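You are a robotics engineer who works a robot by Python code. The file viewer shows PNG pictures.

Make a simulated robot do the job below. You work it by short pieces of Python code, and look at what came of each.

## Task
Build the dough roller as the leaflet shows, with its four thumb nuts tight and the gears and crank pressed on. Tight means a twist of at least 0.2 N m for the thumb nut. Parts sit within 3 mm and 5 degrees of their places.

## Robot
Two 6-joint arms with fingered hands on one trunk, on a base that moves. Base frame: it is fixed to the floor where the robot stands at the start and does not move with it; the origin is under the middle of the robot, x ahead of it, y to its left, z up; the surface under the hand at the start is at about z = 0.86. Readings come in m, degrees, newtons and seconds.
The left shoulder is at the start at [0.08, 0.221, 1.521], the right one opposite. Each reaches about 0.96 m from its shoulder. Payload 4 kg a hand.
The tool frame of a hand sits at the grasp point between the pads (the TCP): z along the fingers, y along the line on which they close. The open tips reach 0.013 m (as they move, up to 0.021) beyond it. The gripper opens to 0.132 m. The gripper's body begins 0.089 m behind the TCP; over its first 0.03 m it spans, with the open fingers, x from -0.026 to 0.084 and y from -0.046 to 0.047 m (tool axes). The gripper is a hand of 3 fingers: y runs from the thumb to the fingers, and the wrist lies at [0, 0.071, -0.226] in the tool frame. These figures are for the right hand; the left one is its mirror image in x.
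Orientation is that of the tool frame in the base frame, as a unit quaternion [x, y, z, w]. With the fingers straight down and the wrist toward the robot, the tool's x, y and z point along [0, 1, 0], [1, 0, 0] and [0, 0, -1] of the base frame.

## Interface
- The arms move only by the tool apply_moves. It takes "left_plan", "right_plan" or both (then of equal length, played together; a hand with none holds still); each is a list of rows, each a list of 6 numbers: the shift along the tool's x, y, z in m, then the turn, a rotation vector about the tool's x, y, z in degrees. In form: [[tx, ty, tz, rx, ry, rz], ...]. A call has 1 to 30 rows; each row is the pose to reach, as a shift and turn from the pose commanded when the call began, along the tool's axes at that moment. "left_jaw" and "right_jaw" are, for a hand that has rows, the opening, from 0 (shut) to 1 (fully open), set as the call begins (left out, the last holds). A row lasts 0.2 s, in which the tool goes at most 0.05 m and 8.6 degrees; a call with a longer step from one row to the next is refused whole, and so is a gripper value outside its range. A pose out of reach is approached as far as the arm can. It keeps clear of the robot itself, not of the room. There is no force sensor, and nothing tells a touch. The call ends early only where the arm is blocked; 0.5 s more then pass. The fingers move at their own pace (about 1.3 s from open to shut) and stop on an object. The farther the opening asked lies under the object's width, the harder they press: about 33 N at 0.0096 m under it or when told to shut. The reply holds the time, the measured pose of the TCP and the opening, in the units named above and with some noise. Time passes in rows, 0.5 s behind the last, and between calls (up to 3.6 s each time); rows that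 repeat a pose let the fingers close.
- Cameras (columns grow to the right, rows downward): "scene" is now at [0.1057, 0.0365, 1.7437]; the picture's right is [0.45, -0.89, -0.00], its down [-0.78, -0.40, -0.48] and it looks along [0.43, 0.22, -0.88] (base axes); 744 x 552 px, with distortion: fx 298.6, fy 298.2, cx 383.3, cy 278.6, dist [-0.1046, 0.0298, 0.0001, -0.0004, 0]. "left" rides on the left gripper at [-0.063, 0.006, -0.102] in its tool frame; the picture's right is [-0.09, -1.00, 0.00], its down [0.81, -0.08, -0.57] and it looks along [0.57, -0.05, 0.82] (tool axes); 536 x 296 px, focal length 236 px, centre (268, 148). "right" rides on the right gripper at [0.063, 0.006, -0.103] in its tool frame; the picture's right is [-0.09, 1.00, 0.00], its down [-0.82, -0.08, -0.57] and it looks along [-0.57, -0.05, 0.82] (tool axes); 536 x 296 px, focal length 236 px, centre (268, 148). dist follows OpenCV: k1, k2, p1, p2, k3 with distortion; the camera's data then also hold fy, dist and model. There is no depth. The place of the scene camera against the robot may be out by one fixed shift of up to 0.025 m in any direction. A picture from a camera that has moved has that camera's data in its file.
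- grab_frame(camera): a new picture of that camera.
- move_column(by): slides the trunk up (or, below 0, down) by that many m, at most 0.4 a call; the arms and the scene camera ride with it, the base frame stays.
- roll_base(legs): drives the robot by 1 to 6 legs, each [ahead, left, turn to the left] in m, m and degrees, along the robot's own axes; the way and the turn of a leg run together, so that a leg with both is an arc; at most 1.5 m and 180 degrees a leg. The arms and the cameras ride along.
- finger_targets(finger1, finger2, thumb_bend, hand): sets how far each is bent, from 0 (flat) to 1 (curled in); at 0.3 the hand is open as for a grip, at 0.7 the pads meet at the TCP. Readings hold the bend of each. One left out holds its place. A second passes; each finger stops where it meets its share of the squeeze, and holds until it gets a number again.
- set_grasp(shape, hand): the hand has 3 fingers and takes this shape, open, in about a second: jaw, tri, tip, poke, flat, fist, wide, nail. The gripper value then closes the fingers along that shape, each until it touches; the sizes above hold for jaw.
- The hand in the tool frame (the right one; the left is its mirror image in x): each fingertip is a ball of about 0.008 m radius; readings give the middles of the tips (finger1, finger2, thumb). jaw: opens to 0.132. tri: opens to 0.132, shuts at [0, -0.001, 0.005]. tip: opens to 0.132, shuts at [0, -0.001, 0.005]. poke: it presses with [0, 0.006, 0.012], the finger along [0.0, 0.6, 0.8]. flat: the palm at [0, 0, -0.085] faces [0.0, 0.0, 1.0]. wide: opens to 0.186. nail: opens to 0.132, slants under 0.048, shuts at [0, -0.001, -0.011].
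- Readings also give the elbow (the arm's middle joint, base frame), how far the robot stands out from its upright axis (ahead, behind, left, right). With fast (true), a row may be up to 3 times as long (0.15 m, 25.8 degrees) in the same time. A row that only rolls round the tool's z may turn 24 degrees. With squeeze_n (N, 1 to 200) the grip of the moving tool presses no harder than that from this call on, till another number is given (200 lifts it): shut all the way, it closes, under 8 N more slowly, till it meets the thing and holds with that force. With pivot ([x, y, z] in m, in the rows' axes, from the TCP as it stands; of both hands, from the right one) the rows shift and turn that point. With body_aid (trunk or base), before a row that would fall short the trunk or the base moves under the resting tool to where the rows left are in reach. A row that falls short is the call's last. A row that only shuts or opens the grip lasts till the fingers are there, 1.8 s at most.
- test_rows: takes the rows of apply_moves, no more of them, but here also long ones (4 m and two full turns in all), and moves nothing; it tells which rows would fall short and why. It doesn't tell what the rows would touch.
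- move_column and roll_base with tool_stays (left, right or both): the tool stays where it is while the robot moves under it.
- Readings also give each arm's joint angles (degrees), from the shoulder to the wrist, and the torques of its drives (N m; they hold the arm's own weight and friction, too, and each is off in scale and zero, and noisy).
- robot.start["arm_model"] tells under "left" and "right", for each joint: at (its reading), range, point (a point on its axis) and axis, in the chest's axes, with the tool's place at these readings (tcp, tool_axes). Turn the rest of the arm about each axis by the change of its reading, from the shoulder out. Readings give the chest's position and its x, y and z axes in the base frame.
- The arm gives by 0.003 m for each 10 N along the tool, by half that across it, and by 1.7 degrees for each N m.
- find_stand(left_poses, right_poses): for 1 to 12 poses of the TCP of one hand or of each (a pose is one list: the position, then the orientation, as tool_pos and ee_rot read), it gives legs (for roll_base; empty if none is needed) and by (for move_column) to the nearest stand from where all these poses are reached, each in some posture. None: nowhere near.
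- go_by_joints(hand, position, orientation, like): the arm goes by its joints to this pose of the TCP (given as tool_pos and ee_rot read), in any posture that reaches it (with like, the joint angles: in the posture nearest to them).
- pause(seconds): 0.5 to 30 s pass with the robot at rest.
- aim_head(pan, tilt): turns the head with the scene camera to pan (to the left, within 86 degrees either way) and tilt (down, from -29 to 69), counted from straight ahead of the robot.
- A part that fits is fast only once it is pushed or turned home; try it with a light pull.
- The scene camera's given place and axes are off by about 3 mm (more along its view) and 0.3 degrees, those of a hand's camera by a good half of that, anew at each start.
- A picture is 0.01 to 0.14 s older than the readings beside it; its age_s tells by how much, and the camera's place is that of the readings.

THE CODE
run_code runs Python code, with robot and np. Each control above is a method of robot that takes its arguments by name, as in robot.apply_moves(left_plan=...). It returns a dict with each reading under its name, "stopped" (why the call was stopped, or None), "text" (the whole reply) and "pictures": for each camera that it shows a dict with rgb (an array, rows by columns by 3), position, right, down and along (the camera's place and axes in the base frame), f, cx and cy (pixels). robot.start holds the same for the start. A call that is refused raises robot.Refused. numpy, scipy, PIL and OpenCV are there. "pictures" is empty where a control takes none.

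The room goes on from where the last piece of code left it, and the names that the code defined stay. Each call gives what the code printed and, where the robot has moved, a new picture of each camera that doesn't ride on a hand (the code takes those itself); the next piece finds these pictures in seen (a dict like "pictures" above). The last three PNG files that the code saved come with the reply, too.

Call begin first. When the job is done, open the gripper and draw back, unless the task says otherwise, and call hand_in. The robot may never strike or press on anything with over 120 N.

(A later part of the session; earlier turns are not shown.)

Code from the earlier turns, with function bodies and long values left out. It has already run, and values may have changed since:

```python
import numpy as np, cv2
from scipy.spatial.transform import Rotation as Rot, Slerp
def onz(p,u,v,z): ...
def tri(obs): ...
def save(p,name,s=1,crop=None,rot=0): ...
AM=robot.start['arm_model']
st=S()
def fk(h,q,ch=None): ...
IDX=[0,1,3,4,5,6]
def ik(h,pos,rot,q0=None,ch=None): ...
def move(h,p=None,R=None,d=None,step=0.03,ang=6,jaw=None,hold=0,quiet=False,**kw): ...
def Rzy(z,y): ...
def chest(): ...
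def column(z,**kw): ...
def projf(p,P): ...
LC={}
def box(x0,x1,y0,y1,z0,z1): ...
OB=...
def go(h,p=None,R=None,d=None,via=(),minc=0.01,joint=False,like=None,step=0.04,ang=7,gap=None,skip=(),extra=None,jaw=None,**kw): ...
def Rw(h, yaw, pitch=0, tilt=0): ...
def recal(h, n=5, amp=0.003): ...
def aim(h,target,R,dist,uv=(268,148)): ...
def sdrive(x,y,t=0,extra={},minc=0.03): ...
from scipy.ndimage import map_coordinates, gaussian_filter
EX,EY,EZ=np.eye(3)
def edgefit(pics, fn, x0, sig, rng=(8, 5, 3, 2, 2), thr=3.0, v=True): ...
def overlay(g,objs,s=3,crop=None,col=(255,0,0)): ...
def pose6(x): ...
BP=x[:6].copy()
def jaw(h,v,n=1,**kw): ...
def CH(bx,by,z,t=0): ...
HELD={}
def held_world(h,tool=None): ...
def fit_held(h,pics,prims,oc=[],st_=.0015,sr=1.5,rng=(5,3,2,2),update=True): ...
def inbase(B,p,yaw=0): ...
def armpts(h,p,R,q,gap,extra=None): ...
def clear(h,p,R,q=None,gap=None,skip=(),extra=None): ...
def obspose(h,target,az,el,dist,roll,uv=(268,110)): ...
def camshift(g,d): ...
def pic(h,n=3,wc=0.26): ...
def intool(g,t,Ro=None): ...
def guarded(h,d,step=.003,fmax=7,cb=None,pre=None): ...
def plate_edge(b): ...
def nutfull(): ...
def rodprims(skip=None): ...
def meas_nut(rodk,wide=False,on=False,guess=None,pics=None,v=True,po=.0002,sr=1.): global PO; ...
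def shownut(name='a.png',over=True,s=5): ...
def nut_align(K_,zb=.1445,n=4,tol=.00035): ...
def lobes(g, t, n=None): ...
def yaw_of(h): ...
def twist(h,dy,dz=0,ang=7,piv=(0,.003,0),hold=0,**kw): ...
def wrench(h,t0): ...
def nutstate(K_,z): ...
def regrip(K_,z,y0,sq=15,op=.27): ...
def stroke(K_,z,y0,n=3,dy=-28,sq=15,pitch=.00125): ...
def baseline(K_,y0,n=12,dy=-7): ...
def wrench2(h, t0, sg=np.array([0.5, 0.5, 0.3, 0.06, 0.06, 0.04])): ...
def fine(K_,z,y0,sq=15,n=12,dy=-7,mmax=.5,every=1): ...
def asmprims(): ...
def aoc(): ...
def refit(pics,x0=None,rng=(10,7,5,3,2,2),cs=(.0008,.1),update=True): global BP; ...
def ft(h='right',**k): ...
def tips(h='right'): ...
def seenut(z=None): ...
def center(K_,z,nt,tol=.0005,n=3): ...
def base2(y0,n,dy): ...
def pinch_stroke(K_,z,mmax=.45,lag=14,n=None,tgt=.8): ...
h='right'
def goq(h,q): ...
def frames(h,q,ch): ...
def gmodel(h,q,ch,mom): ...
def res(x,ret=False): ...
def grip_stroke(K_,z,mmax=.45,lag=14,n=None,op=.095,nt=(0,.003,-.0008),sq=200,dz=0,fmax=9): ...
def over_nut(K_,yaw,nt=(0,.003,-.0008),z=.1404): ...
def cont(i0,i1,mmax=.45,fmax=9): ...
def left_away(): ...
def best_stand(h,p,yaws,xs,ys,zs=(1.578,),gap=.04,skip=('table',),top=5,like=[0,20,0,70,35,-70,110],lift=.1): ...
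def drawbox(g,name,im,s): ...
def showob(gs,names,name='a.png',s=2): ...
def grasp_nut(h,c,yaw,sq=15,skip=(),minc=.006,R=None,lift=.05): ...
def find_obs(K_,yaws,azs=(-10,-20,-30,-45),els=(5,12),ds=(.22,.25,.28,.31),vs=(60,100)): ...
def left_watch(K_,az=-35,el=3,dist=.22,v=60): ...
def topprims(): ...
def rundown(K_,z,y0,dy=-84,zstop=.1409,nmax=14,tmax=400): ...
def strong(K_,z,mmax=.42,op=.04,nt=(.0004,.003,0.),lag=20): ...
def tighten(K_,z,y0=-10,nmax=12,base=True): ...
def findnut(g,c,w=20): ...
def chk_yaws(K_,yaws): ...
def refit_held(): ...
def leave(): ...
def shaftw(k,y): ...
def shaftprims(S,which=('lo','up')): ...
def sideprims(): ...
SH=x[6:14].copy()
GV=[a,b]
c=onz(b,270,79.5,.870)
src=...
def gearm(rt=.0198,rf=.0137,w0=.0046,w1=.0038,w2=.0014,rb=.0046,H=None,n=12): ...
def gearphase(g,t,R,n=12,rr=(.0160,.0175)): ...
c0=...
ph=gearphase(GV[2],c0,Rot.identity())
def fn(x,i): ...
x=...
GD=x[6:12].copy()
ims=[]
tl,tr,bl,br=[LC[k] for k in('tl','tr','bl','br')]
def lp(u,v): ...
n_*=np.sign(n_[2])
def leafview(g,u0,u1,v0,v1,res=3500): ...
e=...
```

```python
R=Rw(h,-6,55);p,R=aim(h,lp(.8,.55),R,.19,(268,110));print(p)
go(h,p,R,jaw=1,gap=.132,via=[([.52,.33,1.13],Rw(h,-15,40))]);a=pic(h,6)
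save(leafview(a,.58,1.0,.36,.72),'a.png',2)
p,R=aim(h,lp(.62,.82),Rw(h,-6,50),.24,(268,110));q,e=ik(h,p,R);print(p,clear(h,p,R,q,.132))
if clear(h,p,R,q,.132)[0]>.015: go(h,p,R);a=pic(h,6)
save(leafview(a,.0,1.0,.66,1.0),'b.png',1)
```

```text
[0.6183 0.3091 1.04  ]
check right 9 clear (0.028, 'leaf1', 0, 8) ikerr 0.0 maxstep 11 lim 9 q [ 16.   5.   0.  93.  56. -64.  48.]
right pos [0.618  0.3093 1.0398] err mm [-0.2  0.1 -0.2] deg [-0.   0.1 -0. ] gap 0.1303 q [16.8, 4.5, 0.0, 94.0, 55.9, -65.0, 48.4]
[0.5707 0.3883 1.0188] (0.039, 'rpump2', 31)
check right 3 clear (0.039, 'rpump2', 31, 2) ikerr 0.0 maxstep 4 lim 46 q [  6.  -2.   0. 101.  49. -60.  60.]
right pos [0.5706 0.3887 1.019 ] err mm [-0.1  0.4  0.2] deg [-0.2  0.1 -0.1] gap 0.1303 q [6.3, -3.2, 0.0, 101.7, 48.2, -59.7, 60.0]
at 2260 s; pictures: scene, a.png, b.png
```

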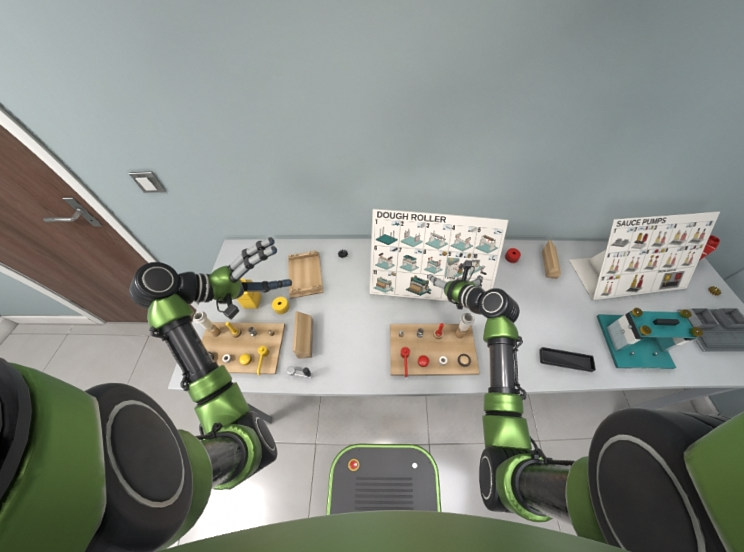

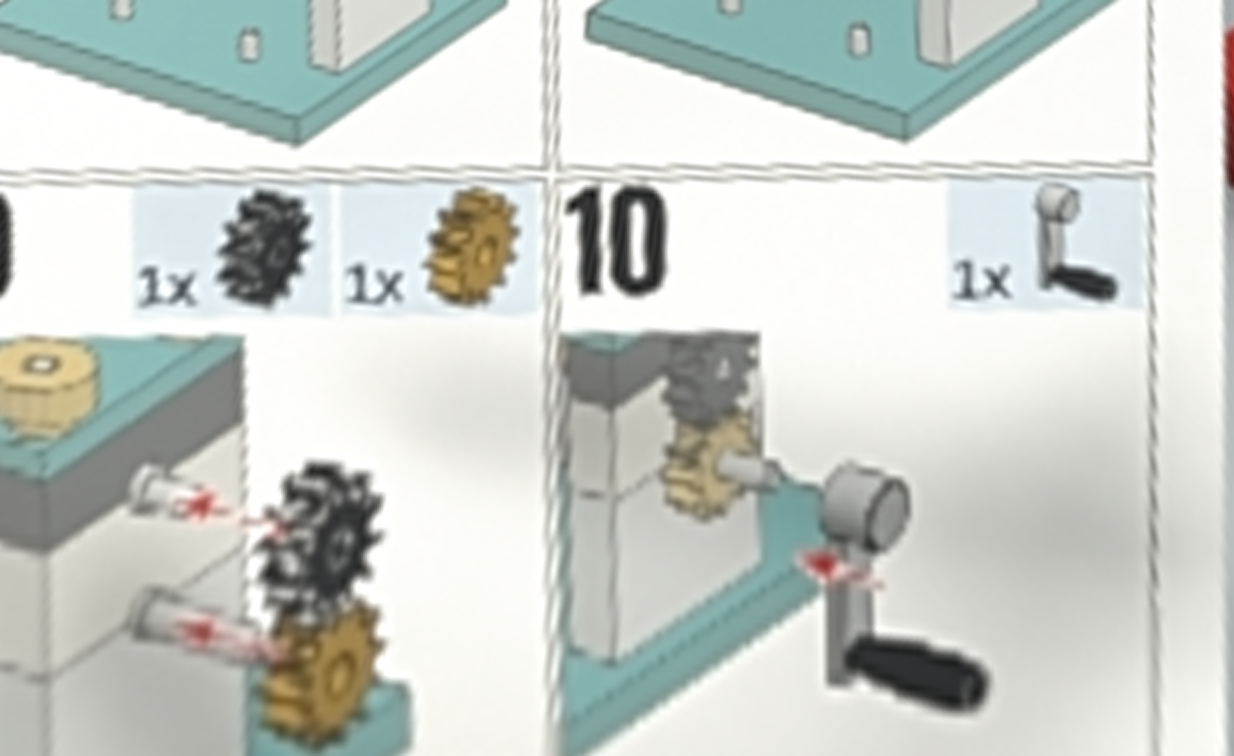

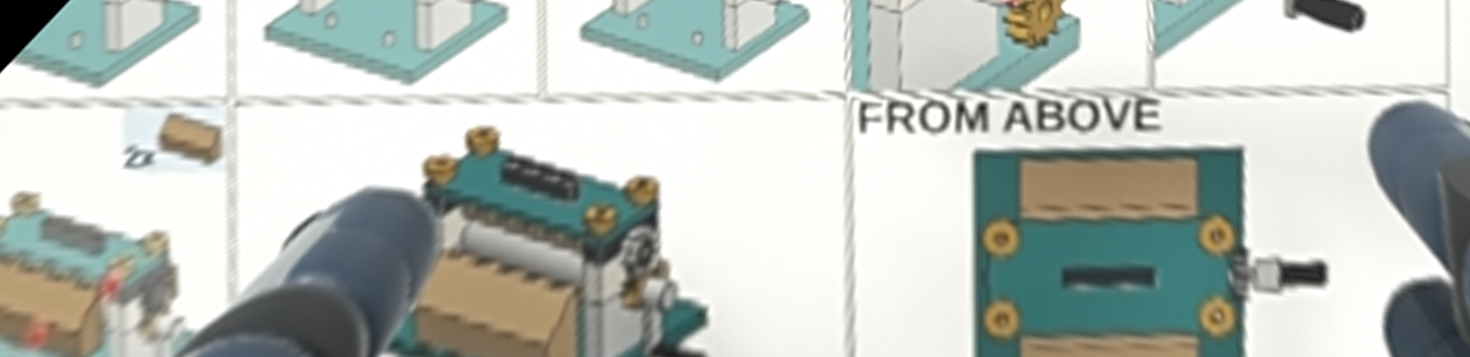

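```python
go(h,[.45,.38,1.19],Rw(h,-30,20),via=[([.55,.39,1.12],Rw(h,-15,35))],jaw=.6)
sdrive(-.05,.89);
go(h,[.42,.75,1.19],Rw(h,-50,20))
sdrive(.15,.89)
go(h,[.77,.77,1.03],Rw(h,-60,5));recal(h,3);a=pic(h,4)
go(h,[.78,.78,.975],Rw(h,-70,0),minc=.008);b=pic(h,4)
showob([a,b],['cradle','leaf1'])
```

```text
check right 7 clear (0.07, 'rpump2', 12, 0) ikerr 0.0 maxstep 13 lim 11 q [   4.    6.    0.  135.   28. -104.  125.]
right pos [0.4508 0.3806 1.189 ] err mm [ 0.8  0.6 -1. ] deg [ 0.  -0.1  0. ] gap 0.0787 q [3.7, 5.1, 0.0, 136.2, 28.5, -103.5, 125.0]
drive clear (0.15, 'ypump', 18, 'left')
base [-0.0513  0.8904  0.1   ]
check right 3 clear (0.246, 'ramp1', 18, 2) ikerr 0.0 maxstep 10 lim 9 q [-17.   4.   0. 138.   0. -98. 150.]
right pos [0.4208 0.7495 1.1888] err mm [ 0.8 -0.5 -1.2] deg [ 0.  -0.4  0.1] gap 0.0788 q [-17.7, 2.8, 0.0, 138.9, 0.0, -97.4, 150.4]
drive clear (0.139, 'ypump', 36, 'left')
base [0.1465 0.8897 0.1   ]
check right 6 clear (0.064, 'leaf1', 29, 5) ikerr 0.0 maxstep 9 lim 14 q [-10.  17.   0.  92.  10. -70. 158.]
right pos [0.7696 0.7704 1.032 ] err mm [-0.4  0.4  2. ] deg [-0.1  0.2  0. ] gap 0.0788 q [-9.7, 16.0, 0.0, 93.5, 9.6, -70.4, 158.1]
recal right 6 [-0.31  0.23 -0.19] [-0.15 -0.03 -0.01]
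check right 2 clear (0.029, 'cradle', 18, 1) ikerr 0.0 maxstep 6 lim 4 q [-10.  18.   0.  81.   8. -60. 168.]
right pos [0.7801 0.782  0.975 ] err mm [0.1 2.  0. ] deg [ 0.3  0.3 -0.1] gap 0.0788 q [-9.8, 17.3, 0.0, 82.5, 7.8, -60.5, 168.5]
at 2273 s; pictures: scene, a.png
```

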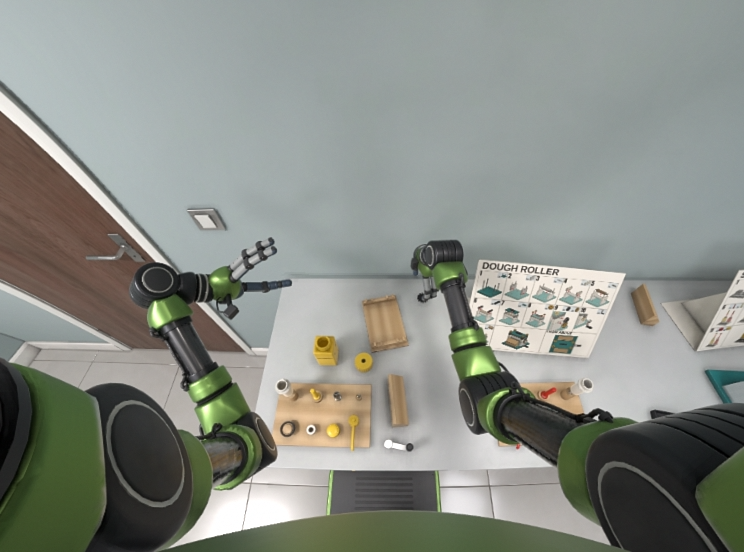

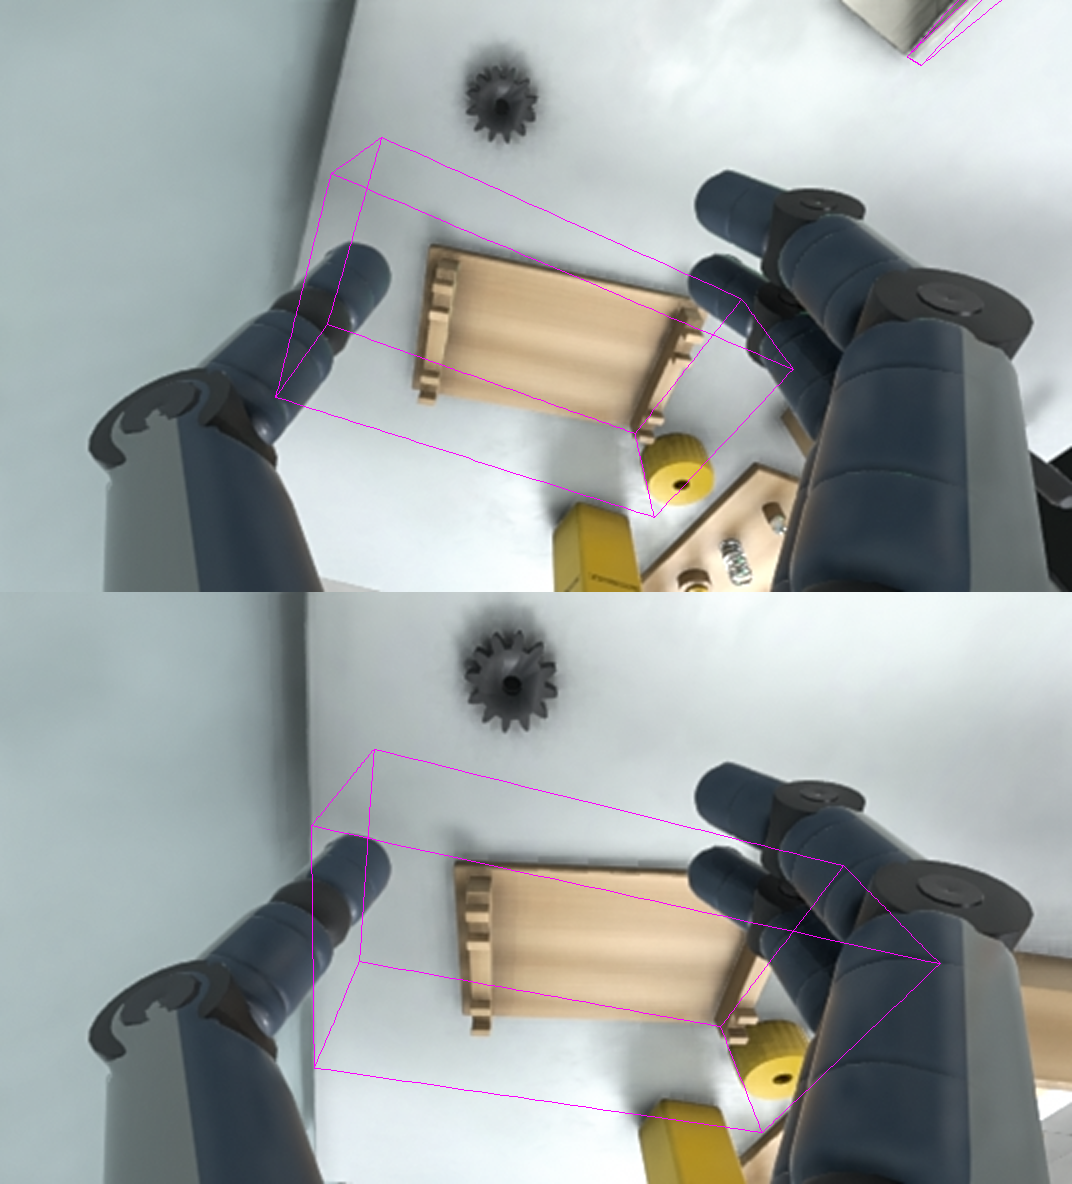

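```python
print([onz(b,u/2,(v-592)/2,.866).round(3) for u,v in((455,862),(690,872),(462,1018))])
OB['cradle']=box(.6,.815,.83,.96,.86,.90)
src='''
def fit_gear(pics,c,ph,D=None,zs=.0005,rng=(5,3,2,2),ps=4):
    D=GD if D is None else D;pr=gearm(*D)
    return edgefit(pics,lambda x,i:(pics[i],[(pr,*pose6(x),[])]),np.r_[c,0,0,ph],[.003,.003,zs,0,0,ps],rng=rng)
def zoom(g,c,w=48,s=8,objs=[],gam=1):
    u,v=projf(g,c)[0].astype(int);u=int(np.clip(u,w,536-w));v=int(np.clip(v,w,296-w));g=dict(g);g['rgb']=(255*(g['rgb']/255.)**gam).astype(np.uint8)
    return overlay(g,objs,s,(u-w,v-w,u+w,v+w))
'''
open('h39.py','w').write(src);exec(src)
c=onz(b,255.5,46.5,.8725);print(c)
go(h,c+[0,0,.035],Rw(h,-62,0),minc=.008);g=pic(h,5)
ph=gearphase(g,c,Rot.identity())+15;print(ph)
GK=[.0190,.0136,.0048,.0038,.0015,.004]
x=fit_gear([g],c,ph,GK);print(x)
def fn(y,i): return g,[(gearm(*y[6:]),*pose6(y),[])]
y=edgefit([g],fn,np.r_[x,GK],np.r_[.001,.001,0,0,0,2,[.0005]*6],rng=(2,2));print(y[:6],(y[6:]*1e3).round(2))
save(np.hstack([zoom(g,c,gam=.6),zoom(g,c,objs=fn(y,0)[1],gam=.6)]),'a.png')
```

```text
[array([0.803, 0.858, 0.866]), array([0.681, 0.832, 0.866]), array([0.778, 0.98 , 0.866])]
[0.7949 0.7642 0.8725]
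check right 2 clear (0.024, 'leaf1', 41, 1) ikerr 0.0 maxstep 9 lim 11 q [ -7.  21.   0.  65.  18. -50. 152.]
right pos [0.7944 0.7646 0.9072] err mm [-0.5  0.4 -0.3] deg [-0.   0.2 -0. ] gap 0.0788 q [-6.8, 20.2, 0.0, 66.9, 17.6, -50.4, 152.2]
19.450227021507096
fit n 122 median px 0.80 inl 0.44
[ 0.7951  0.7638  0.8724  0.      0.     18.1859]
fit n 126 median px 0.59 inl 0.54
[ 0.7951  0.7636  0.8724  0.      0.     18.6698] [18.95 13.23  3.77  4.09  1.43  3.82]
at 2274 s; pictures: scene, a.png
```

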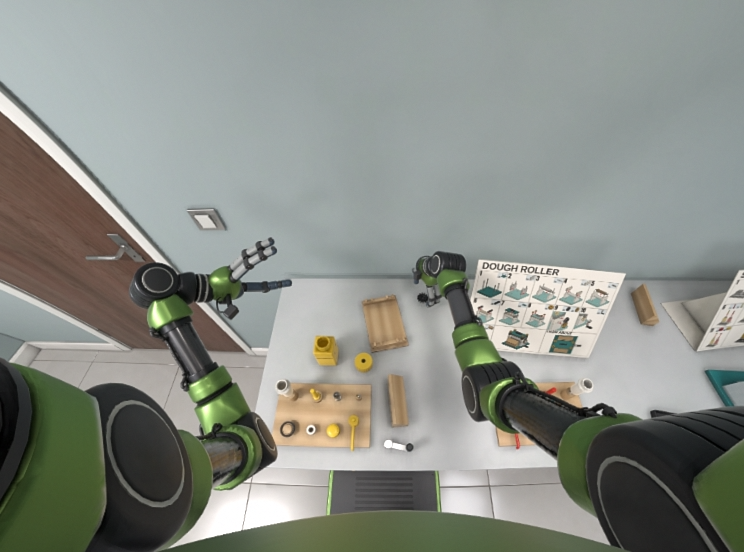

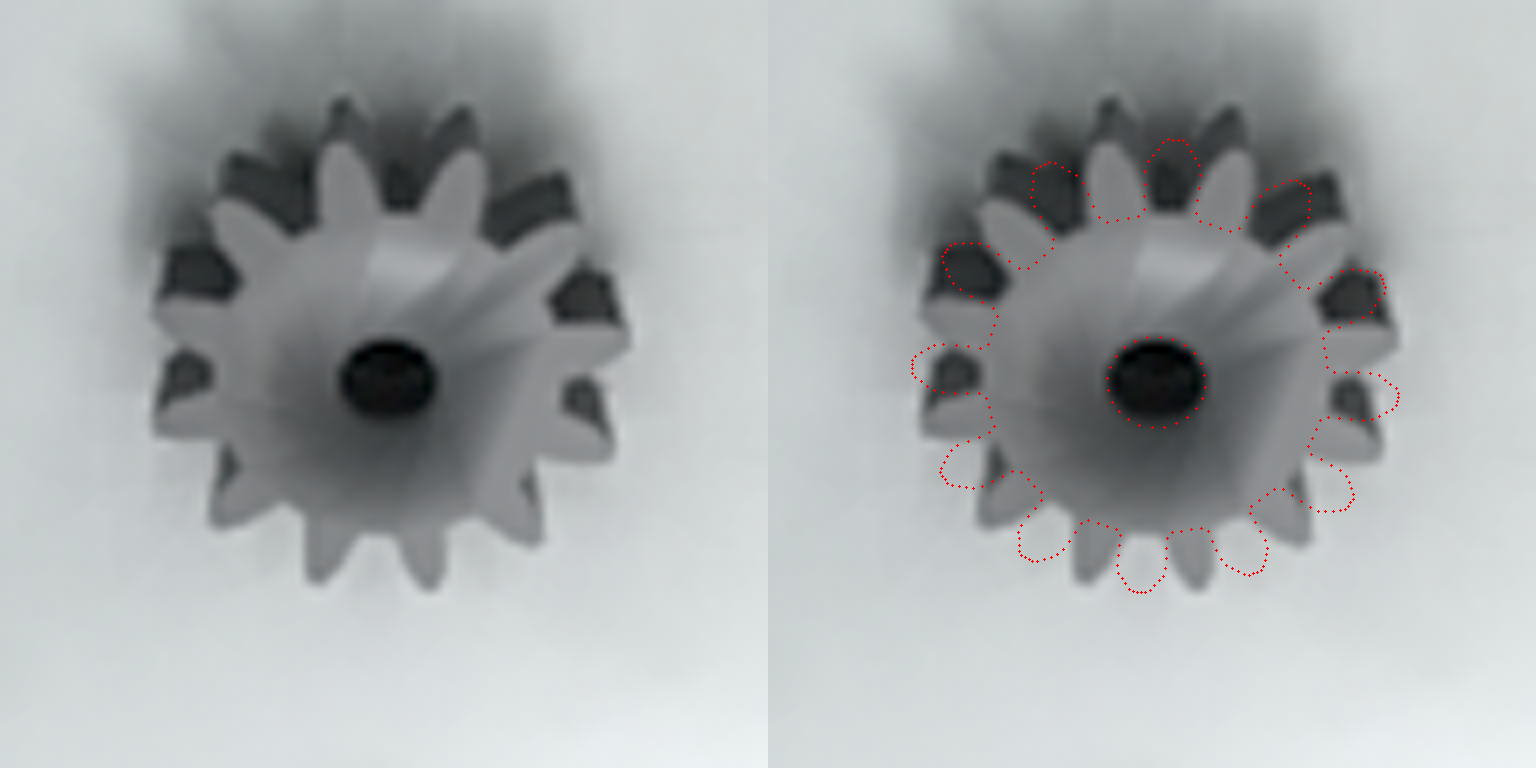

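```python
x=fit_gear([g],c,ph-15,GK)
y=edgefit([g],fn,np.r_[x,GK],np.r_[.001,.001,0,0,0,2,[.0005]*6],rng=(2,2));print(y[:6],(y[6:]*1e3).round(2));GK=y[6:].copy();GKp=y[:6].copy()
yw=(GKp[5]+15+75)%30-75;print(yw)
GT=np.array([0,.0023,.0035])
for yy in(yw,yw+30):
    R=Rw(h,yy);p=GKp[:3]-R.apply(GT);q,e=ik(h,p,R);print(yy,e,q.round(0),clear(h,p,R,q,.046,('table',)))
R=Rw(h,yw);go(h,GKp[:3]-R.apply(GT)+[0,0,.02],R,jaw=.35,minc=.008)
def see_gear(c,ph,D):
    g=pic(h,3);x=fit_gear([g],c,ph,D,rng=(4,2,2));it=intool(g,x[:3]);ty=g['tool'][1].apply(EY);d=(x[5]+15-np.degrees(np.arctan2(ty[1],ty[0]))+15)%30-15
    print('gear in tool',(it*1e3).round(1),'valley off %.1f'%d);return g,x,it,d
g,x,it,d=see_gear(GKp[:3],GKp[5],GK)
dd=it-GT;dd[2]=.014;move(h,d=R.apply(dd),R=Rot.from_euler('z',d,degrees=True)*R,step=.007,hold=1,quiet=True);R=st.cmd[h][1]
g,x,it,d=see_gear(x[:3],x[5],GK)
dd=it-GT;dd[2]=.002;move(h,d=R.apply(dd),hold=1,quiet=True)
r=guarded(h,[0,0,-.007],.001,2.5)
g,x,it,d=see_gear(x[:3],x[5],GK);save(zoom(g,x[:3],80,5,[(gearm(*GK),*pose6(x),[])],.7),'a.png')
```

```text
fit n 156 median px 0.18 inl 0.94
fit n 156 median px 0.12 inl 0.94
[0.7951 0.7639 0.872  0.     0.     4.1045] [19.04 13.47  4.65  3.58  1.5   3.85]
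-70.89545320532501
-70.89545320532501 2.3359142938430204e-11 [ -8.  22.   0.  58.  11. -41. 163.] (0.03, 'leaf1', 41)
-40.89545320532501 5.77323948272386e-13 [ -4.  26.   0.  53.  34. -53. 120.] (0.001, 'leaf1', 41)
check right 2 clear (0.021, 'table', 0, 1) ikerr 0.0 maxstep 6 lim 8 q [ -8.  21.   0.  63.  10. -45. 164.]
right pos [0.7973 0.767  0.8957] err mm [0.  2.4 0.2] deg [0.  0.3 0.1] gap 0.0426 q [-8.0, 20.8, 0.0, 64.0, 9.9, -45.8, 164.6]
fit n 155 median px 0.14 inl 0.94
gear in tool [ 1.1  2.7 23.2] valley off -0.1
fit n 156 median px 0.11 inl 0.97
gear in tool [-1.   2.7  9.9] valley off -0.2
    1.0 mm  F [-0. -0. -0.] lag 0.7 gap 0.0456 
    2.0 mm  F [-0.1 -0.5  0.1] lag -0.1 gap 0.0456 
    3.0 mm  F [-0.2  0.   0.1] lag -0.0 gap 0.0456 
    4.0 mm  F [ 0.1 -0.5 -0.1] lag -0.1 gap 0.0456 
    5.0 mm  F [ 0.  -0.1 -0.1] lag 0.5 gap 0.0456 
    6.0 mm  F [0.2 0.6 1.4] lag 0.5 gap 0.0456 
    7.0 mm  F [-0.5  0.4  4.1] lag 1.3 gap 0.0463 
fit n 156 median px 0.13 inl 0.97
gear in tool [0.7 2.  1.8] valley off -0.1
at 2280 s; pictures: scene, a.png
```

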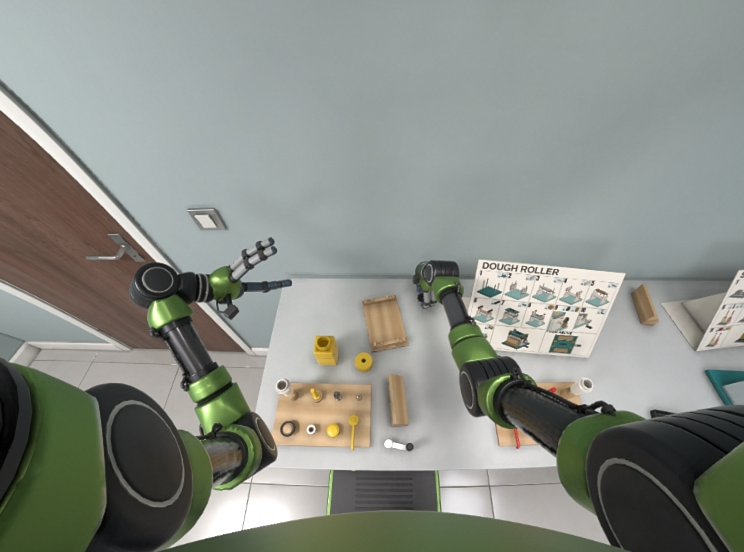

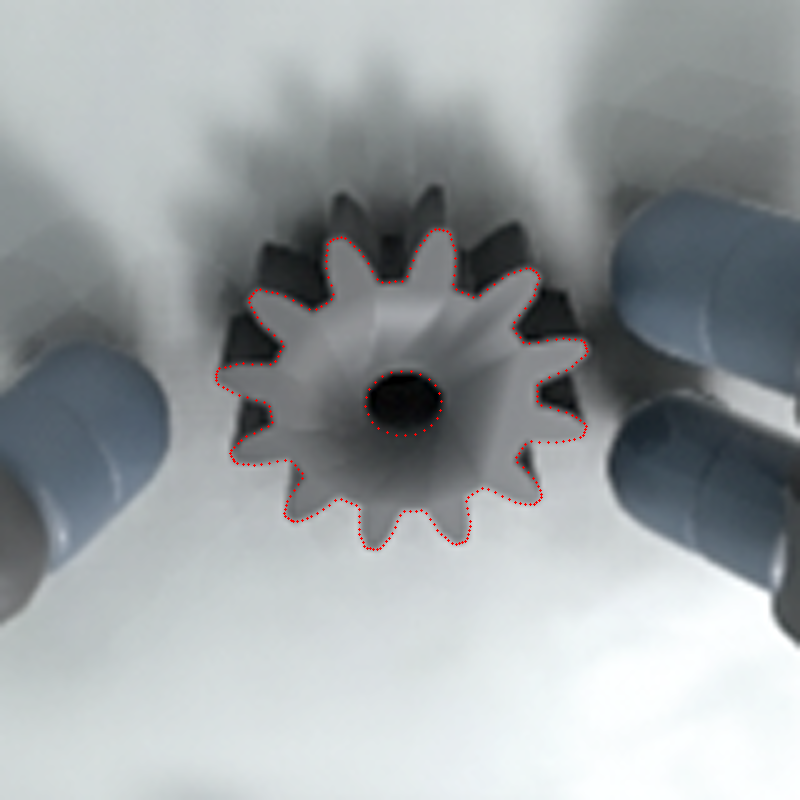

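```python
move(h,d=[0,0,.0006],quiet=True)
jaw(h,.15,n=2,squeeze_n=12);print(tips(),st.r['right_finger_gap'])
g=pic(h);x1=fit_gear([g],x[:3],x[5],GK,rng=(4,2,2));print(intool(g,x1[:3])*1e3)
HELD[h]=intool(g,x1[:3],pose6(x1)[0])
move(h,d=[0,0,.012],step=.004,hold=1,quiet=True);g2=pic(h)
fit_held(h,[g2],gearm(*GK),sr=2,rng=(4,2,2));print(HELD[h][0]*1e3,HELD[h][1].as_euler('xyz',degrees=True),tips(),st.r['right_finger_gap'])
save(np.hstack([zoom(g,x1[:3],70,5,gam=.7),zoom(g2,held_world(h,g2['tool'])[0],70,5,st.fit['fn'](st.fit['x'],0)[1],.7)]),'a.png')
```

```text
[[11.9, 23.1, 3.9], [-11.6, 22.7, 4.6], [0.1, -21.6, 3.1]] 0.0323
fit n 108 median px 0.18 inl 0.95
[-0.1926  2.6726  1.1408]
fit n 108 median px 0.11 inl 0.95
held change mm [ 0.35 -0.   -0.35] deg [-0.28 -1.59 -0.15] sd [0.3  0.05 0.5  0.55 0.62 0.2 ]
[0.1586 2.6687 0.7932] [179.732    1.8368 -74.9705] [[11.9, 23.1, 4.4], [-12.5, 22.4, 4.7], [0.1, -21.6, 3.1]] 0.0315
at 2283 s; pictures: scene, a.png
```

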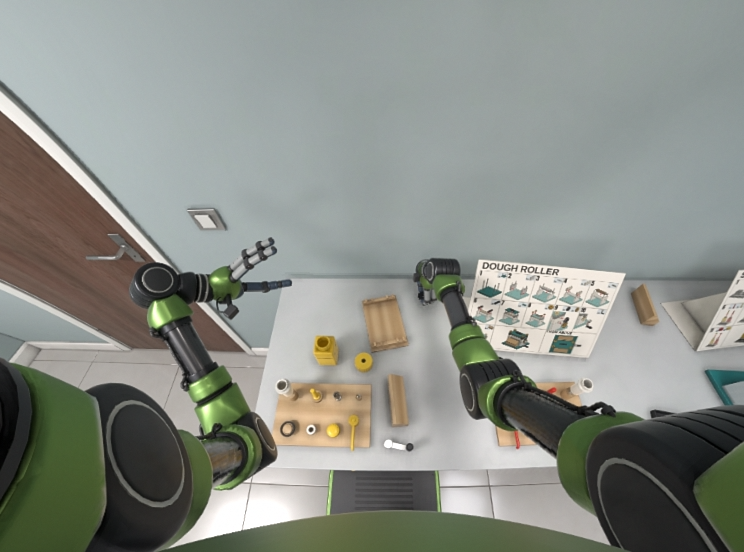

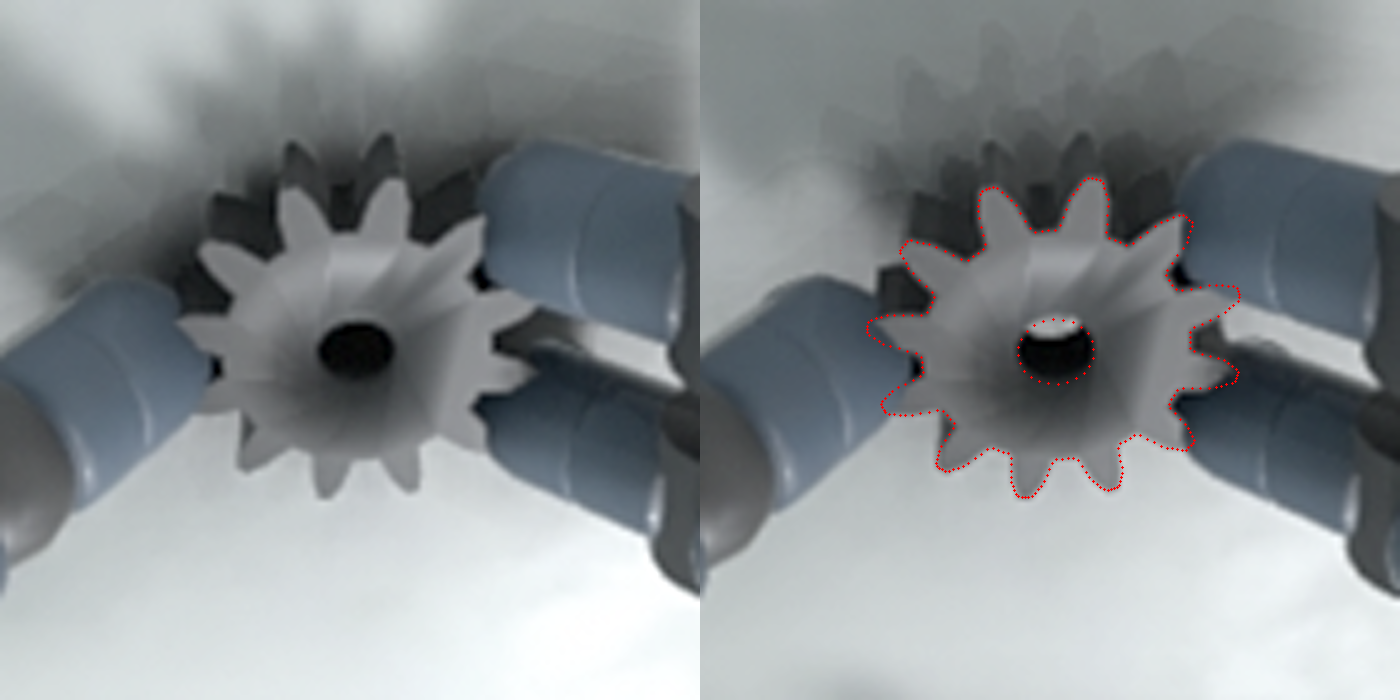

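```python
move(h,d=[0,0,.05],step=.015,quiet=True)
go(h,[.62,.75,1.17],Rw(h,-50,15),via=[([.76,.77,1.05],Rw(h,-62,0))])
src='''
def Rside(h,roll,tilt=0):
    RB=pose6(BP)[0];m=1 if h=='right' else -1;r=np.radians(roll)
    return RB*Rzy([0,m,0],[np.cos(r),0,np.sin(r)])
def sidep(h,roll,x,y,z,off=(0,0,0)):
    R=Rside(h,roll);return inbase(BP,[x,y,z])[0]-R.apply(off),R
def feas(h,p,R,ch,likes,gap=.035,skip=('rods','base','other')):
    rg=np.array(AM[h]['range']);best=None
    for lk in likes:
        q,e=ik(h,p,R,lk,ch)
        if e>1: continue
        mg=np.minimum(q-rg[:,0],rg[:,1]-q)[IDX].min();pts=fk(h,q,ch)[2]
        A=np.array([np.r_[R.inv().apply(pts[3]+(pts[5]-pts[3])*t-p),r] for t,r in zip(np.linspace(0,1,7),[.08,.065,.06,.05,.05,.055,.07])])
        o=(int(mg),q.round(0).astype(int).tolist(),clear(h,p,R,None,gap,skip,A))
        if best is None or o[0]>best[0]+3:best=o
    return best
'''
open('h40.py','w').write(src);exec(src)
for bx,by,cz in((-.05,-.29,1.45),(-.12,-.29,1.45),(-.05,-.29,1.52),(0,-.29,1.578),(-.05,-.29,1.38),(-.15,-.29,1.3)):
    ch=CH(bx,by,cz);print('stand',bx,by,cz)
    for roll in(40,50,60,90,120,130):
        print('   R',roll,feas('right',*sidep('right',roll,0,-.125,.097),ch,[[8,19,0,58,48,-107,-82]]))
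    for roll in(70,90,110):
        print('   L',roll,feas('left',*sidep('left',roll,0,.105,.085),ch,[[8,19,0,58,48,-107,-82]]))
```

```text
check right 9 clear (0.046, 'wall', 22, 0) ikerr 0.0 maxstep 9 lim 7 q [-15.   3.   0. 136.   6. -97. 152.]
right pos [0.6206 0.7515 1.1707] err mm [0.6 1.5 0.7] deg [ 0.2 -0.1 -0. ] gap 0.0314 q [-14.6, 2.6, 0.0, 136.3, 5.5, -96.6, 152.1]
stand -0.05 -0.29 1.45
   R 40 None
   R 50 None
   R 60 (0, [11, 7, 0, 80, 51, -115, -74], (0.03, 'pockets', 31))
   R 90 (17, [12, 2, 0, 89, 50, -98, -96], (0.041, 'pockets', 28))
   R 120 (35, [13, -4, 0, 93, 56, -80, -121], (0.037, 'pockets', 28))
   R 130 (40, [13, -5, 0, 93, 60, -74, -130], (0.037, 'pockets', 28))
   L 70 None
   L 90 (9, [21, 9, 0, 77, 47, -106, -108], (0.019, 'drip', 23))
   L 110 (19, [23, 6, 0, 81, 52, -95, -123], (0.025, 'drip', 23))
stand -0.12 -0.29 1.45
   R 40 None
   R 50 (0, [9, 21, 0, 59, 51, -115, -70], (0.022, 'pockets', 31))
   R 60 (4, [9, 19, 0, 64, 50, -111, -76], (0.03, 'pockets', 31))
   R 90 (20, [10, 13, 0, 75, 50, -95, -97], (0.041, 'pockets', 28))
   R 120 (37, [11, 7, 0, 81, 56, -77, -121], (0.037, 'pockets', 28))
   R 130 (41, [11, 6, 0, 81, 60, -72, -130], (0.037, 'pockets', 28))
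   L 70 (5, [17, 26, 0, 53, 43, -110, -97], (0.022, 'drip', 23))
   L 90 (14, [18, 21, 0, 61, 47, -100, -109], (0.019, 'drip', 23))
   L 110 (24, [19, 17, 0, 66, 52, -90, -124], (0.025, 'drip', 23))
stand -0.05 -0.29 1.52
   R 40 (0, [11, 15, 0, 55, 49, -115, -71], (0.016, 'pockets', 31))
   R 50 (4, [11, 13, 0, 60, 48, -111, -78], (0.022, 'pockets', 31))
   R 60 (8, [11, 10, 0, 64, 47, -106, -84], (0.03, 'pockets', 31))
   R 90 (25, [12, 4, 0, 74, 49, -90, -105], (0.041, 'pockets', 28))
   R 120 (41, [13, -1, 0, 78, 58, -73, -131], (0.037, 'pockets', 28))
   R 130 (30, [13, -2, 0, 78, 63, -68, -142], (0.037, 'pockets', 28))
   L 70 (9, [20, 18, 0, 53, 40, -105, -104], (0.022, 'drip', 23))
   L 90 (18, [21, 13, 0, 61, 45, -96, -118], (0.019, 'drip', 23))
   L 110 (27, [23, 9, 0, 65, 52, -87, -133], (0.025, 'drip', 23))
stand 0 -0.29 1.578
   R 40 (5, [12, 12, 0, 47, 45, -109, -80], (0.016, 'pockets', 31))
   R 50 (9, [12, 10, 0, 53, 45, -105, -86], (0.022, 'pockets', 31))
   R 60 (14, [12, 7, 0, 58, 45, -100, -92], (0.03, 'pockets', 31))
   R 90 (30, [14, 0, 0, 68, 49, -85, -114], (0.041, 'pockets', 28))
   R 120 (30, [15, -5, 0, 71, 61, -70, -141], (0.037, 'pockets', 28))
   R 130 (19, [15, -6, 0, 71, 67, -66, -153], (0.037, 'pockets', 28))
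   L 70 (15, [23, 15, 0, 46, 38, -99, -112], (0.022, 'drip', 23))
   L 90 (23, [24, 10, 0, 54, 43, -91, -126], (0.019, 'drip', 23))
   L 110 (29, [26, 6, 0, 58, 52, -83, -143], (0.025, 'drip', 23))
stand -0.05 -0.29 1.38
   R 40 None
   R 50 None
   R 60 None
   R 90 (9, [12, 2, 0, 100, 51, -105, -87], (0.041, 'pockets', 28))
   R 120 (28, [13, -4, 0, 105, 54, -87, -111], (0.037, 'pockets', 28))
   R 130 (34, [13, -5, 0, 105, 57, -80, -120], (0.037, 'pockets', 28))
   L 70 None
   L 90 (1, [21, 9, 0, 90, 50, -114, -98], (0.019, 'drip', 23))
   L 110 (12, [23, 5, 0, 94, 54, -102, -113], (0.025, 'drip', 23))
stand -0.15 -0.29 1.3
   R 40 None
   R 50 None
   R 60 None
   R 90 (6, [9, 19, 0, 92, 53, -109, -78], (0.041, 'pockets', 28))
   R 120 (24, [10, 13, 0, 98, 53, -90, -101], (0.037, 'pockets', 28))
   R 130 (31, [10, 11, 0, 99, 55, -84, -109], (0.037, 'pockets', 28))
   L 70 None
   L 90 (0, [17, 25, 0, 80, 53, -115, -90], (0.019, 'drip', 23))
   L 110 (11, [18, 21, 0, 85, 55, -103, -104], (0.025, 'drip', 23))
at 2286 s; pictures: scene
```

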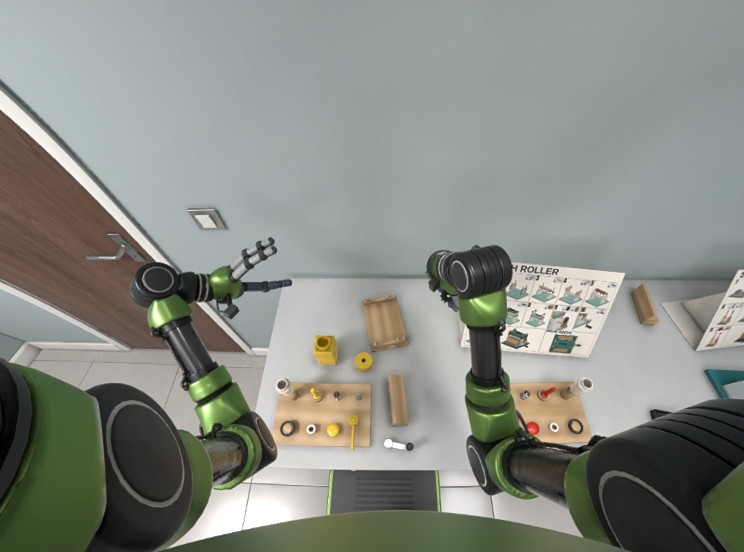

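```python
sdrive(-.05,.89)
go(h,[.43,.66,1.19],Rw(h,-30,20))
sdrive(-.05,-.28)
p,R=sidep(h,130,0,-.17,.30);print(p)
q,e=ik(h,p,R,[13,-1,0,78,58,-73,-131]);print(q,e)
go(h,p,R,joint=True,like=[13,-1,0,90,58,-80,-121])
g=pic(h);fit_held(h,[g],gearm(*GK),sr=2,rng=(4,2,2));print(HELD[h][0]*1e3,HELD[h][1].as_euler('xyz',degrees=True),tips(),st.r['right_finger_gap'])
save(overlay(*st.fit['fn'](st.fit['x'],0),2),'a.png')
```

```text
drive clear (0.141, 'ypump', 36, 'left')
base [-0.0505  0.894  -0.3   ]
check right 3 clear (0.245, 'ramp1', 18, 0) ikerr 0.0 maxstep 10 lim 9 q [   7.    4.    0.  138.   30. -105.  124.]
right pos [0.4316 0.6603 1.1869] err mm [ 1.6  0.3 -3.1] deg [ 0.3 -0.2 -0.1] gap 0.0302 q [6.8, 2.8, 0.0, 138.9, 30.7, -104.6, 123.8]
drive clear (0.151, 'ypump', 18, 'left')
base [-0.04   -0.2735  0.2   ]
[ 0.4193 -0.4114  1.1748]
[  23.1149   -3.2005    0.      112.4569   59.6306  -93.1123 -117.0442] 2.813535556797374e-13
check right 32 clear (0.141, 'rods', 18, 30) ikerr 0.0 maxstep 8 lim 10 q [  23.   -3.    0.  112.   60.  -93. -117.]
right pos [ 0.4187 -0.4097  1.1747] err mm [-0.6  1.7 -0.1] deg [-0.4  0.   0.2] gap 0.0294 q [23.4, -3.6, 0.0, 113.2, 59.7, -93.6, -117.1]
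fit n 99 median px 0.27 inl 0.86
held change mm [-0.61 -0.56  1.78] deg [-1.05  1.06 -0.13] sd [0.36 0.07 0.62 0.67 0.76 0.25]
[-0.4504  2.1092  2.5763] [178.6807   0.7739 -74.8231] [[12.0, 21.9, 5.3], [-12.3, 21.7, 4.8], [-0.7, -21.7, 3.8]] 0.0294
at 2303 s; pictures: scene, a.png
```

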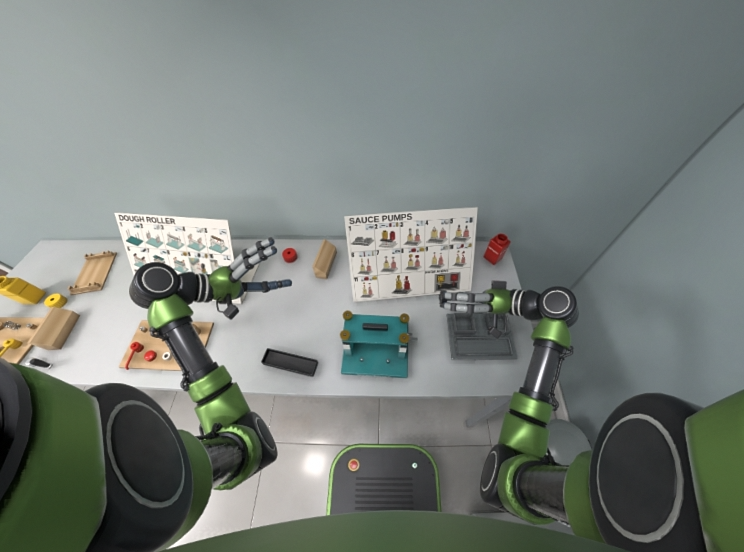

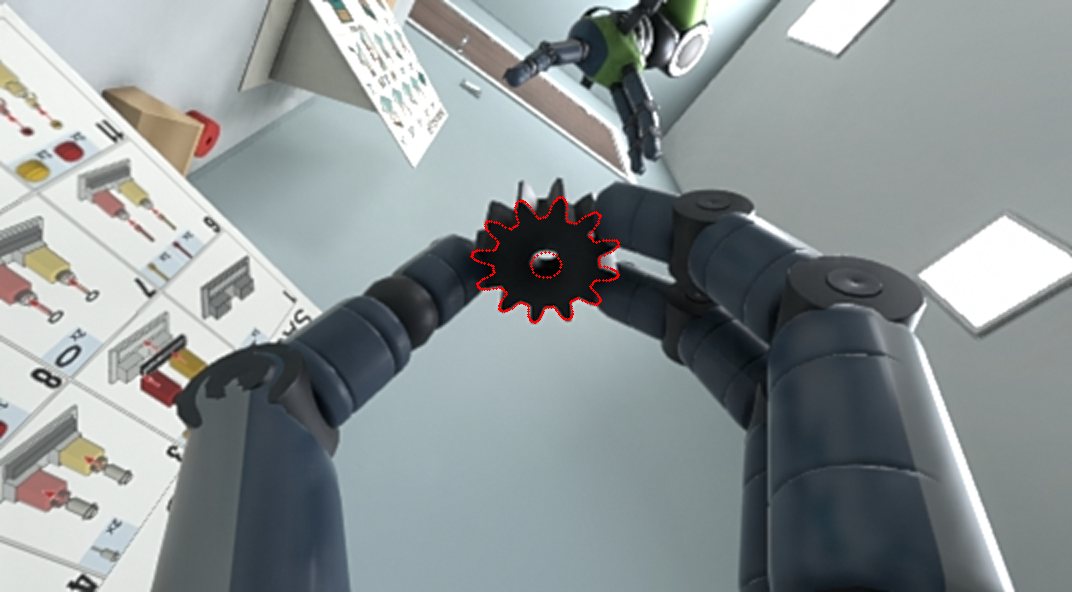

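```python
OB['shaft']=box(.412,.43,-.368,-.33,.93,.98)
def gear_to(roll,x,yin,z,step=.02,**kw):
    # gear's inner face centre to (x,yin,z) of the base
    t,Rh=HELD['right'];R=Rside('right',roll);off=t+Rh.apply([0,0,-.012]);return inbase(BP,[x,yin,z])[0]-R.apply(off),R
p,R=gear_to(130,0,-.135,.097)
go(h,p,R,via=[(p+[0,-.03,.03],R)],minc=.005);recal(h,3)
X,r=armpts('right',*st.cmd[h],st.r['right_joint angles'],.03)
tg=inbase(BP,[0,-.108,.09])[0]
for az in(0,-8,-15):
  for el in(0,10,20):
    for d,v in((.2,60),(.23,60),(.2,100),(.23,100)):
        p,R=obspose('left',tg,az,el,d,90,uv=(268,v));q,e=ik('left',p,R,[-45,-10,0,90,10,-35,-15])
        if e<1:print(az,el,d,v,q.round(0),clear('left',p,R,q,.132))
```

```text
check right 7 clear (0.011, 'shaft', 18, 6) ikerr 0.0 maxstep 8 lim 24 q [  20.   -1.    0.   76.   63.  -73. -146.]
right pos [ 0.4193 -0.3888  0.9705] err mm [-1.5  2.   0.3] deg [-0.2  0.1  0.2] gap 0.0294 q [20.3, -2.1, 0.0, 76.8, 62.9, -73.7, -146.2]
recal right 6 [-1.05  2.29  0.04] [-0.29  0.04  0.17]
0 0 0.2 60 [-40. -28.   0. 100. -18. -23.  16.] (0.005, 'base', 18)
0 0 0.23 60 [-44. -32.   0. 102. -27. -22.  27.] (0.005, 'base', 18)
0 0 0.2 100 [-49. -26.   0.  99. -31. -27.  34.] (0.005, 'base', 18)
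0 0 0.23 100 [-56. -30.   0. 100. -40. -30.  46.] (0.006, 'base', 18)
0 10 0.2 60 [-37. -29.   0. 108.  -0. -37.   1.] (0.017, 'base', 18)
0 10 0.23 60 [-40. -33.   0. 111.  -4. -36.   6.] (0.022, 'base', 18)
0 10 0.2 100 [-45. -27.   0. 107.  -9. -39.  15.] (0.018, 'base', 18)
0 10 0.23 100 [-51. -31.   0. 110. -15. -39.  24.] (0.027, 'base', 18)
0 20 0.2 60 [-33. -28.   0. 114.   8. -53.  -4.] (0.027, 'rods', 9)
0 20 0.23 60 [-35. -32.   0. 118.   7. -52.  -2.] (0.039, 'rods', 9)
0 20 0.2 100 [-41. -26.   0. 113.   3. -53.   7.] (0.03, 'rods', 9)
0 20 0.23 100 [-45. -30.   0. 117.  -0. -53.  12.] (0.046, 'rods', 9)
-8 0 0.2 60 [-25. -28.   0.  99.  26. -25. -40.] (-0.002, 'rods', 18)
-8 0 0.23 60 [-24. -32.   0. 101.  29. -23. -44.] (0.005, 'base', 18)
-8 0 0.2 100 [-35. -27.   0.  99.   8. -22. -16.] (0.005, 'base', 18)
-8 0 0.23 100 [-39. -31.   0. 101.   1. -20.  -8.] (0.005, 'base', 18)
-8 10 0.2 60 [-24. -28.   0. 107.  21. -41. -31.] (0.01, 'rods', 18)
-8 10 0.23 60 [-23. -32.   0. 110.  22. -41. -33.] (0.022, 'base', 18)
-8 10 0.2 100 [-33. -27.   0. 107.  12. -39. -17.] (0.018, 'base', 18)
-8 10 0.23 100 [-36. -32.   0. 111.  10. -38. -13.] (0.024, 'base', 18)
-8 20 0.2 60 [-22. -26.   0. 113.  20. -58. -25.] (0.02, 'rods', 18)
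-8 20 0.23 60 [-21. -30.   0. 117.  20. -59. -27.] (0.037, 'rods', 9)
-8 20 0.2 100 [-31. -26.   0. 113.  15. -56. -16.] (0.03, 'rods', 9)
-8 20 0.23 100 [-32. -30.   0. 118.  14. -56. -14.] (0.043, 'rods', 9)
-15 0 0.2 60 [-15. -25.   0.  98.  44. -36. -66.] (-0.009, 'rods', 18)
-15 0 0.23 60 [-11. -29.   0. 100.  48. -37. -73.] (0.005, 'base', 18)
-15 0 0.2 100 [-24. -26.   0.  98.  36. -30. -54.] (0.005, 'rods', 18)
-15 0 0.23 100 [-23. -30.   0. 101.  39. -28. -57.] (0.005, 'base', 18)
-15 10 0.2 60 [-15. -25.   0. 105.  32. -50. -50.] (0.0, 'rods', 18)
-15 10 0.23 60 [-11. -29.   0. 109.  34. -51. -54.] (0.022, 'base', 18)
-15 10 0.2 100 [-23. -26.   0. 106.  26. -45. -40.] (0.016, 'rods', 18)
-15 10 0.23 100 [-22. -31.   0. 110.  27. -45. -42.] (0.023, 'base', 18)
-15 20 0.2 60 [-15. -23.   0. 111.  26. -65. -40.] (0.01, 'rods', 18)
-15 20 0.23 60 [-12. -27.   0. 115.  27. -66. -43.] (0.033, 'rods', 18)
-15 20 0.2 100 [-22. -24.   0. 112.  23. -62. -32.] (0.025, 'rods', 18)
-15 20 0.23 100 [-22. -28.   0. 117.  23. -62. -33.] (0.041, 'rods', 9)
at 2306 s; pictures: scene
```

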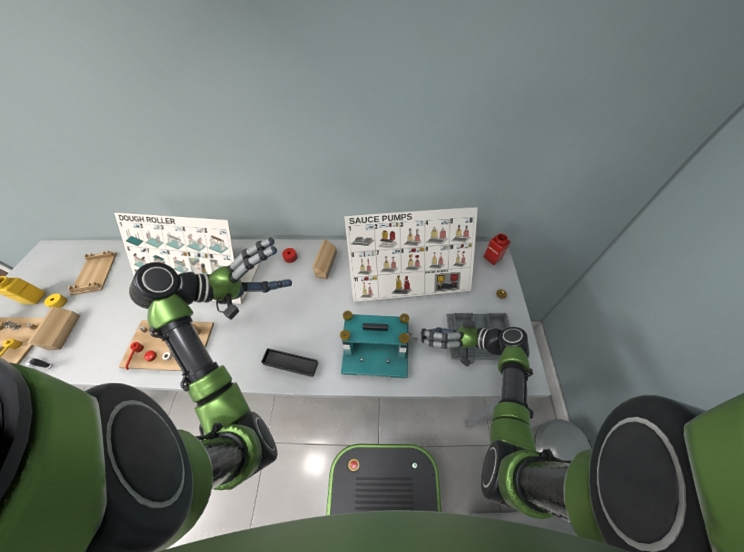

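```python
src='''
def sideprims():
    P=[]
    for z in(.063,.097): P+=[('line',[s*.007,-.089,z],[s*.042,-.089,z],-EY,-EY) for s in(-1,1)]
    P+=[('line',[-.042,-.089,.117],[.042,-.089,.117],-EY,-EY)]
    return P
def side_fit(model,half,off,x0=None,pics=None,wide=False,sr=(1,1,1),which=('lo','up'),extra=[],eoc=[],ssig=.0003,v=True,hoc=[],held=True,st_=.002):
    """right camera: part and assembly; returns the part's pose in the base's frame"""
    pics=pics or [pic('right',4)];st.pp=pics;t0,R0=held_world('right',pics[0]['tool']) if x0 is None else x0;pr=asmprims()+sideprims();oc0=aoc()+eoc
    def fn(x,i):
        g=camshift(pics[i],x[15+6*i:21+6*i]);RB,tB=pose6(np.r_[BP[:2]+x[6:8],BP[2:5],BP[5]+x[8]]);R=R0*Rot.from_rotvec(np.radians(x[3:6]));t=t0+x[:3]
        oc=[(RB.inv().apply(t+R.apply(off)-tB),np.array(half),RB.inv()*R)]+oc0;S=SH+np.r_[x[9:11],0,x[11],x[12:14],0,x[14]]
        objs=[(model,R,t,hoc),(pr+extra,RB,tB,oc)]
        if which: objs.append((shaftprims(S,which),RB,tB,oc[:1]+eoc))
        return g,objs
    x=edgefit(pics,fn,np.zeros(15+6*len(pics)),np.r_[[st_]*3,sr,.003,.003,1,[ssig,ssig,.001]*2,np.tile([.0001,.0001,.002,.15,.15,.15],len(pics))],rng=(8,5,3,2,2) if wide else (4,2,2),v=False)
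    B=np.r_[BP[:2]+x[6:8],BP[2:5],BP[5]+x[8]];RB,tB=pose6(B);R=R0*Rot.from_rotvec(np.radians(x[3:6]));t=t0+x[:3]
    tb=RB.inv().apply(t-tB);Rb=RB.inv()*R;ax=Rb.apply(EZ);S=SH+np.r_[x[9:11],0,x[11],x[12:14],0,x[14]]
    st.sf=dict(B=B,t=t,R=R,tb=tb,Rb=Rb,S=S,cam=x[15:18],x=x)
    if v:print('face',(tb*1e3).round(2),'tilt x,z',np.degrees([ax[0],ax[2]]).round(1),'| dB',(x[6:9]*[1e3,1e3,1]).round(1),'S',(S*1e3).round(1)[[0,1,3,4,5,7]],'cam z %.1f'%(x[17]*1e3),'inl %.2f'%np.mean(np.abs(st.fit['r'])<.7),'in tool',(intool(pics[0],t-x[15:18])*1e3).round(1))
    return tb,Rb
def showside(name='a.png',over=True,gam=.7):
    g,objs=st.fit['fn'](st.fit['x'],0);g=dict(g);g['rgb']=(255*(g['rgb']/255.)**gam).astype(np.uint8);save(overlay(g,objs if over else [],3,(40,0,500,296)),name)
'''
open('h41.py','w').write(src);exec(src)
GH=[.0185,.0185,.0062];GO=[0,0,-.006]
tb,Rb=side_fit(gearm(*GK),GH,GO,wide=True);showside()
pl,Rl=sidep('left',95,0,.16,.088)
go('left',pl,Rl,via=[(pl+[0,.03,.10],Rl)],jaw=0.03,gap=.01,minc=.005) if 0 else print(feas('left',pl,Rl,chest(),[st.r['left_joint angles']],gap=.01),st.r['left_joint angles'])
```

```text
face [  -1.66 -146.67   96.7 ] tilt x,z [1.8 0.9] | dB [ 2.6  2.3 -0.6] S [   0.5   62.1 -123.5   -0.1   97.1 -105.3] cam z -0.1 inl 0.84 in tool [-0.2  1.4  2.8]
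(18, [26, 14, 0, 58, 45, -96, -126], (0.021, 'drip', 22)) [35.1, 5.7, 0.0, 117.6, 57.0, -114.6, -73.4]
at 2306 s; pictures: a.png
```

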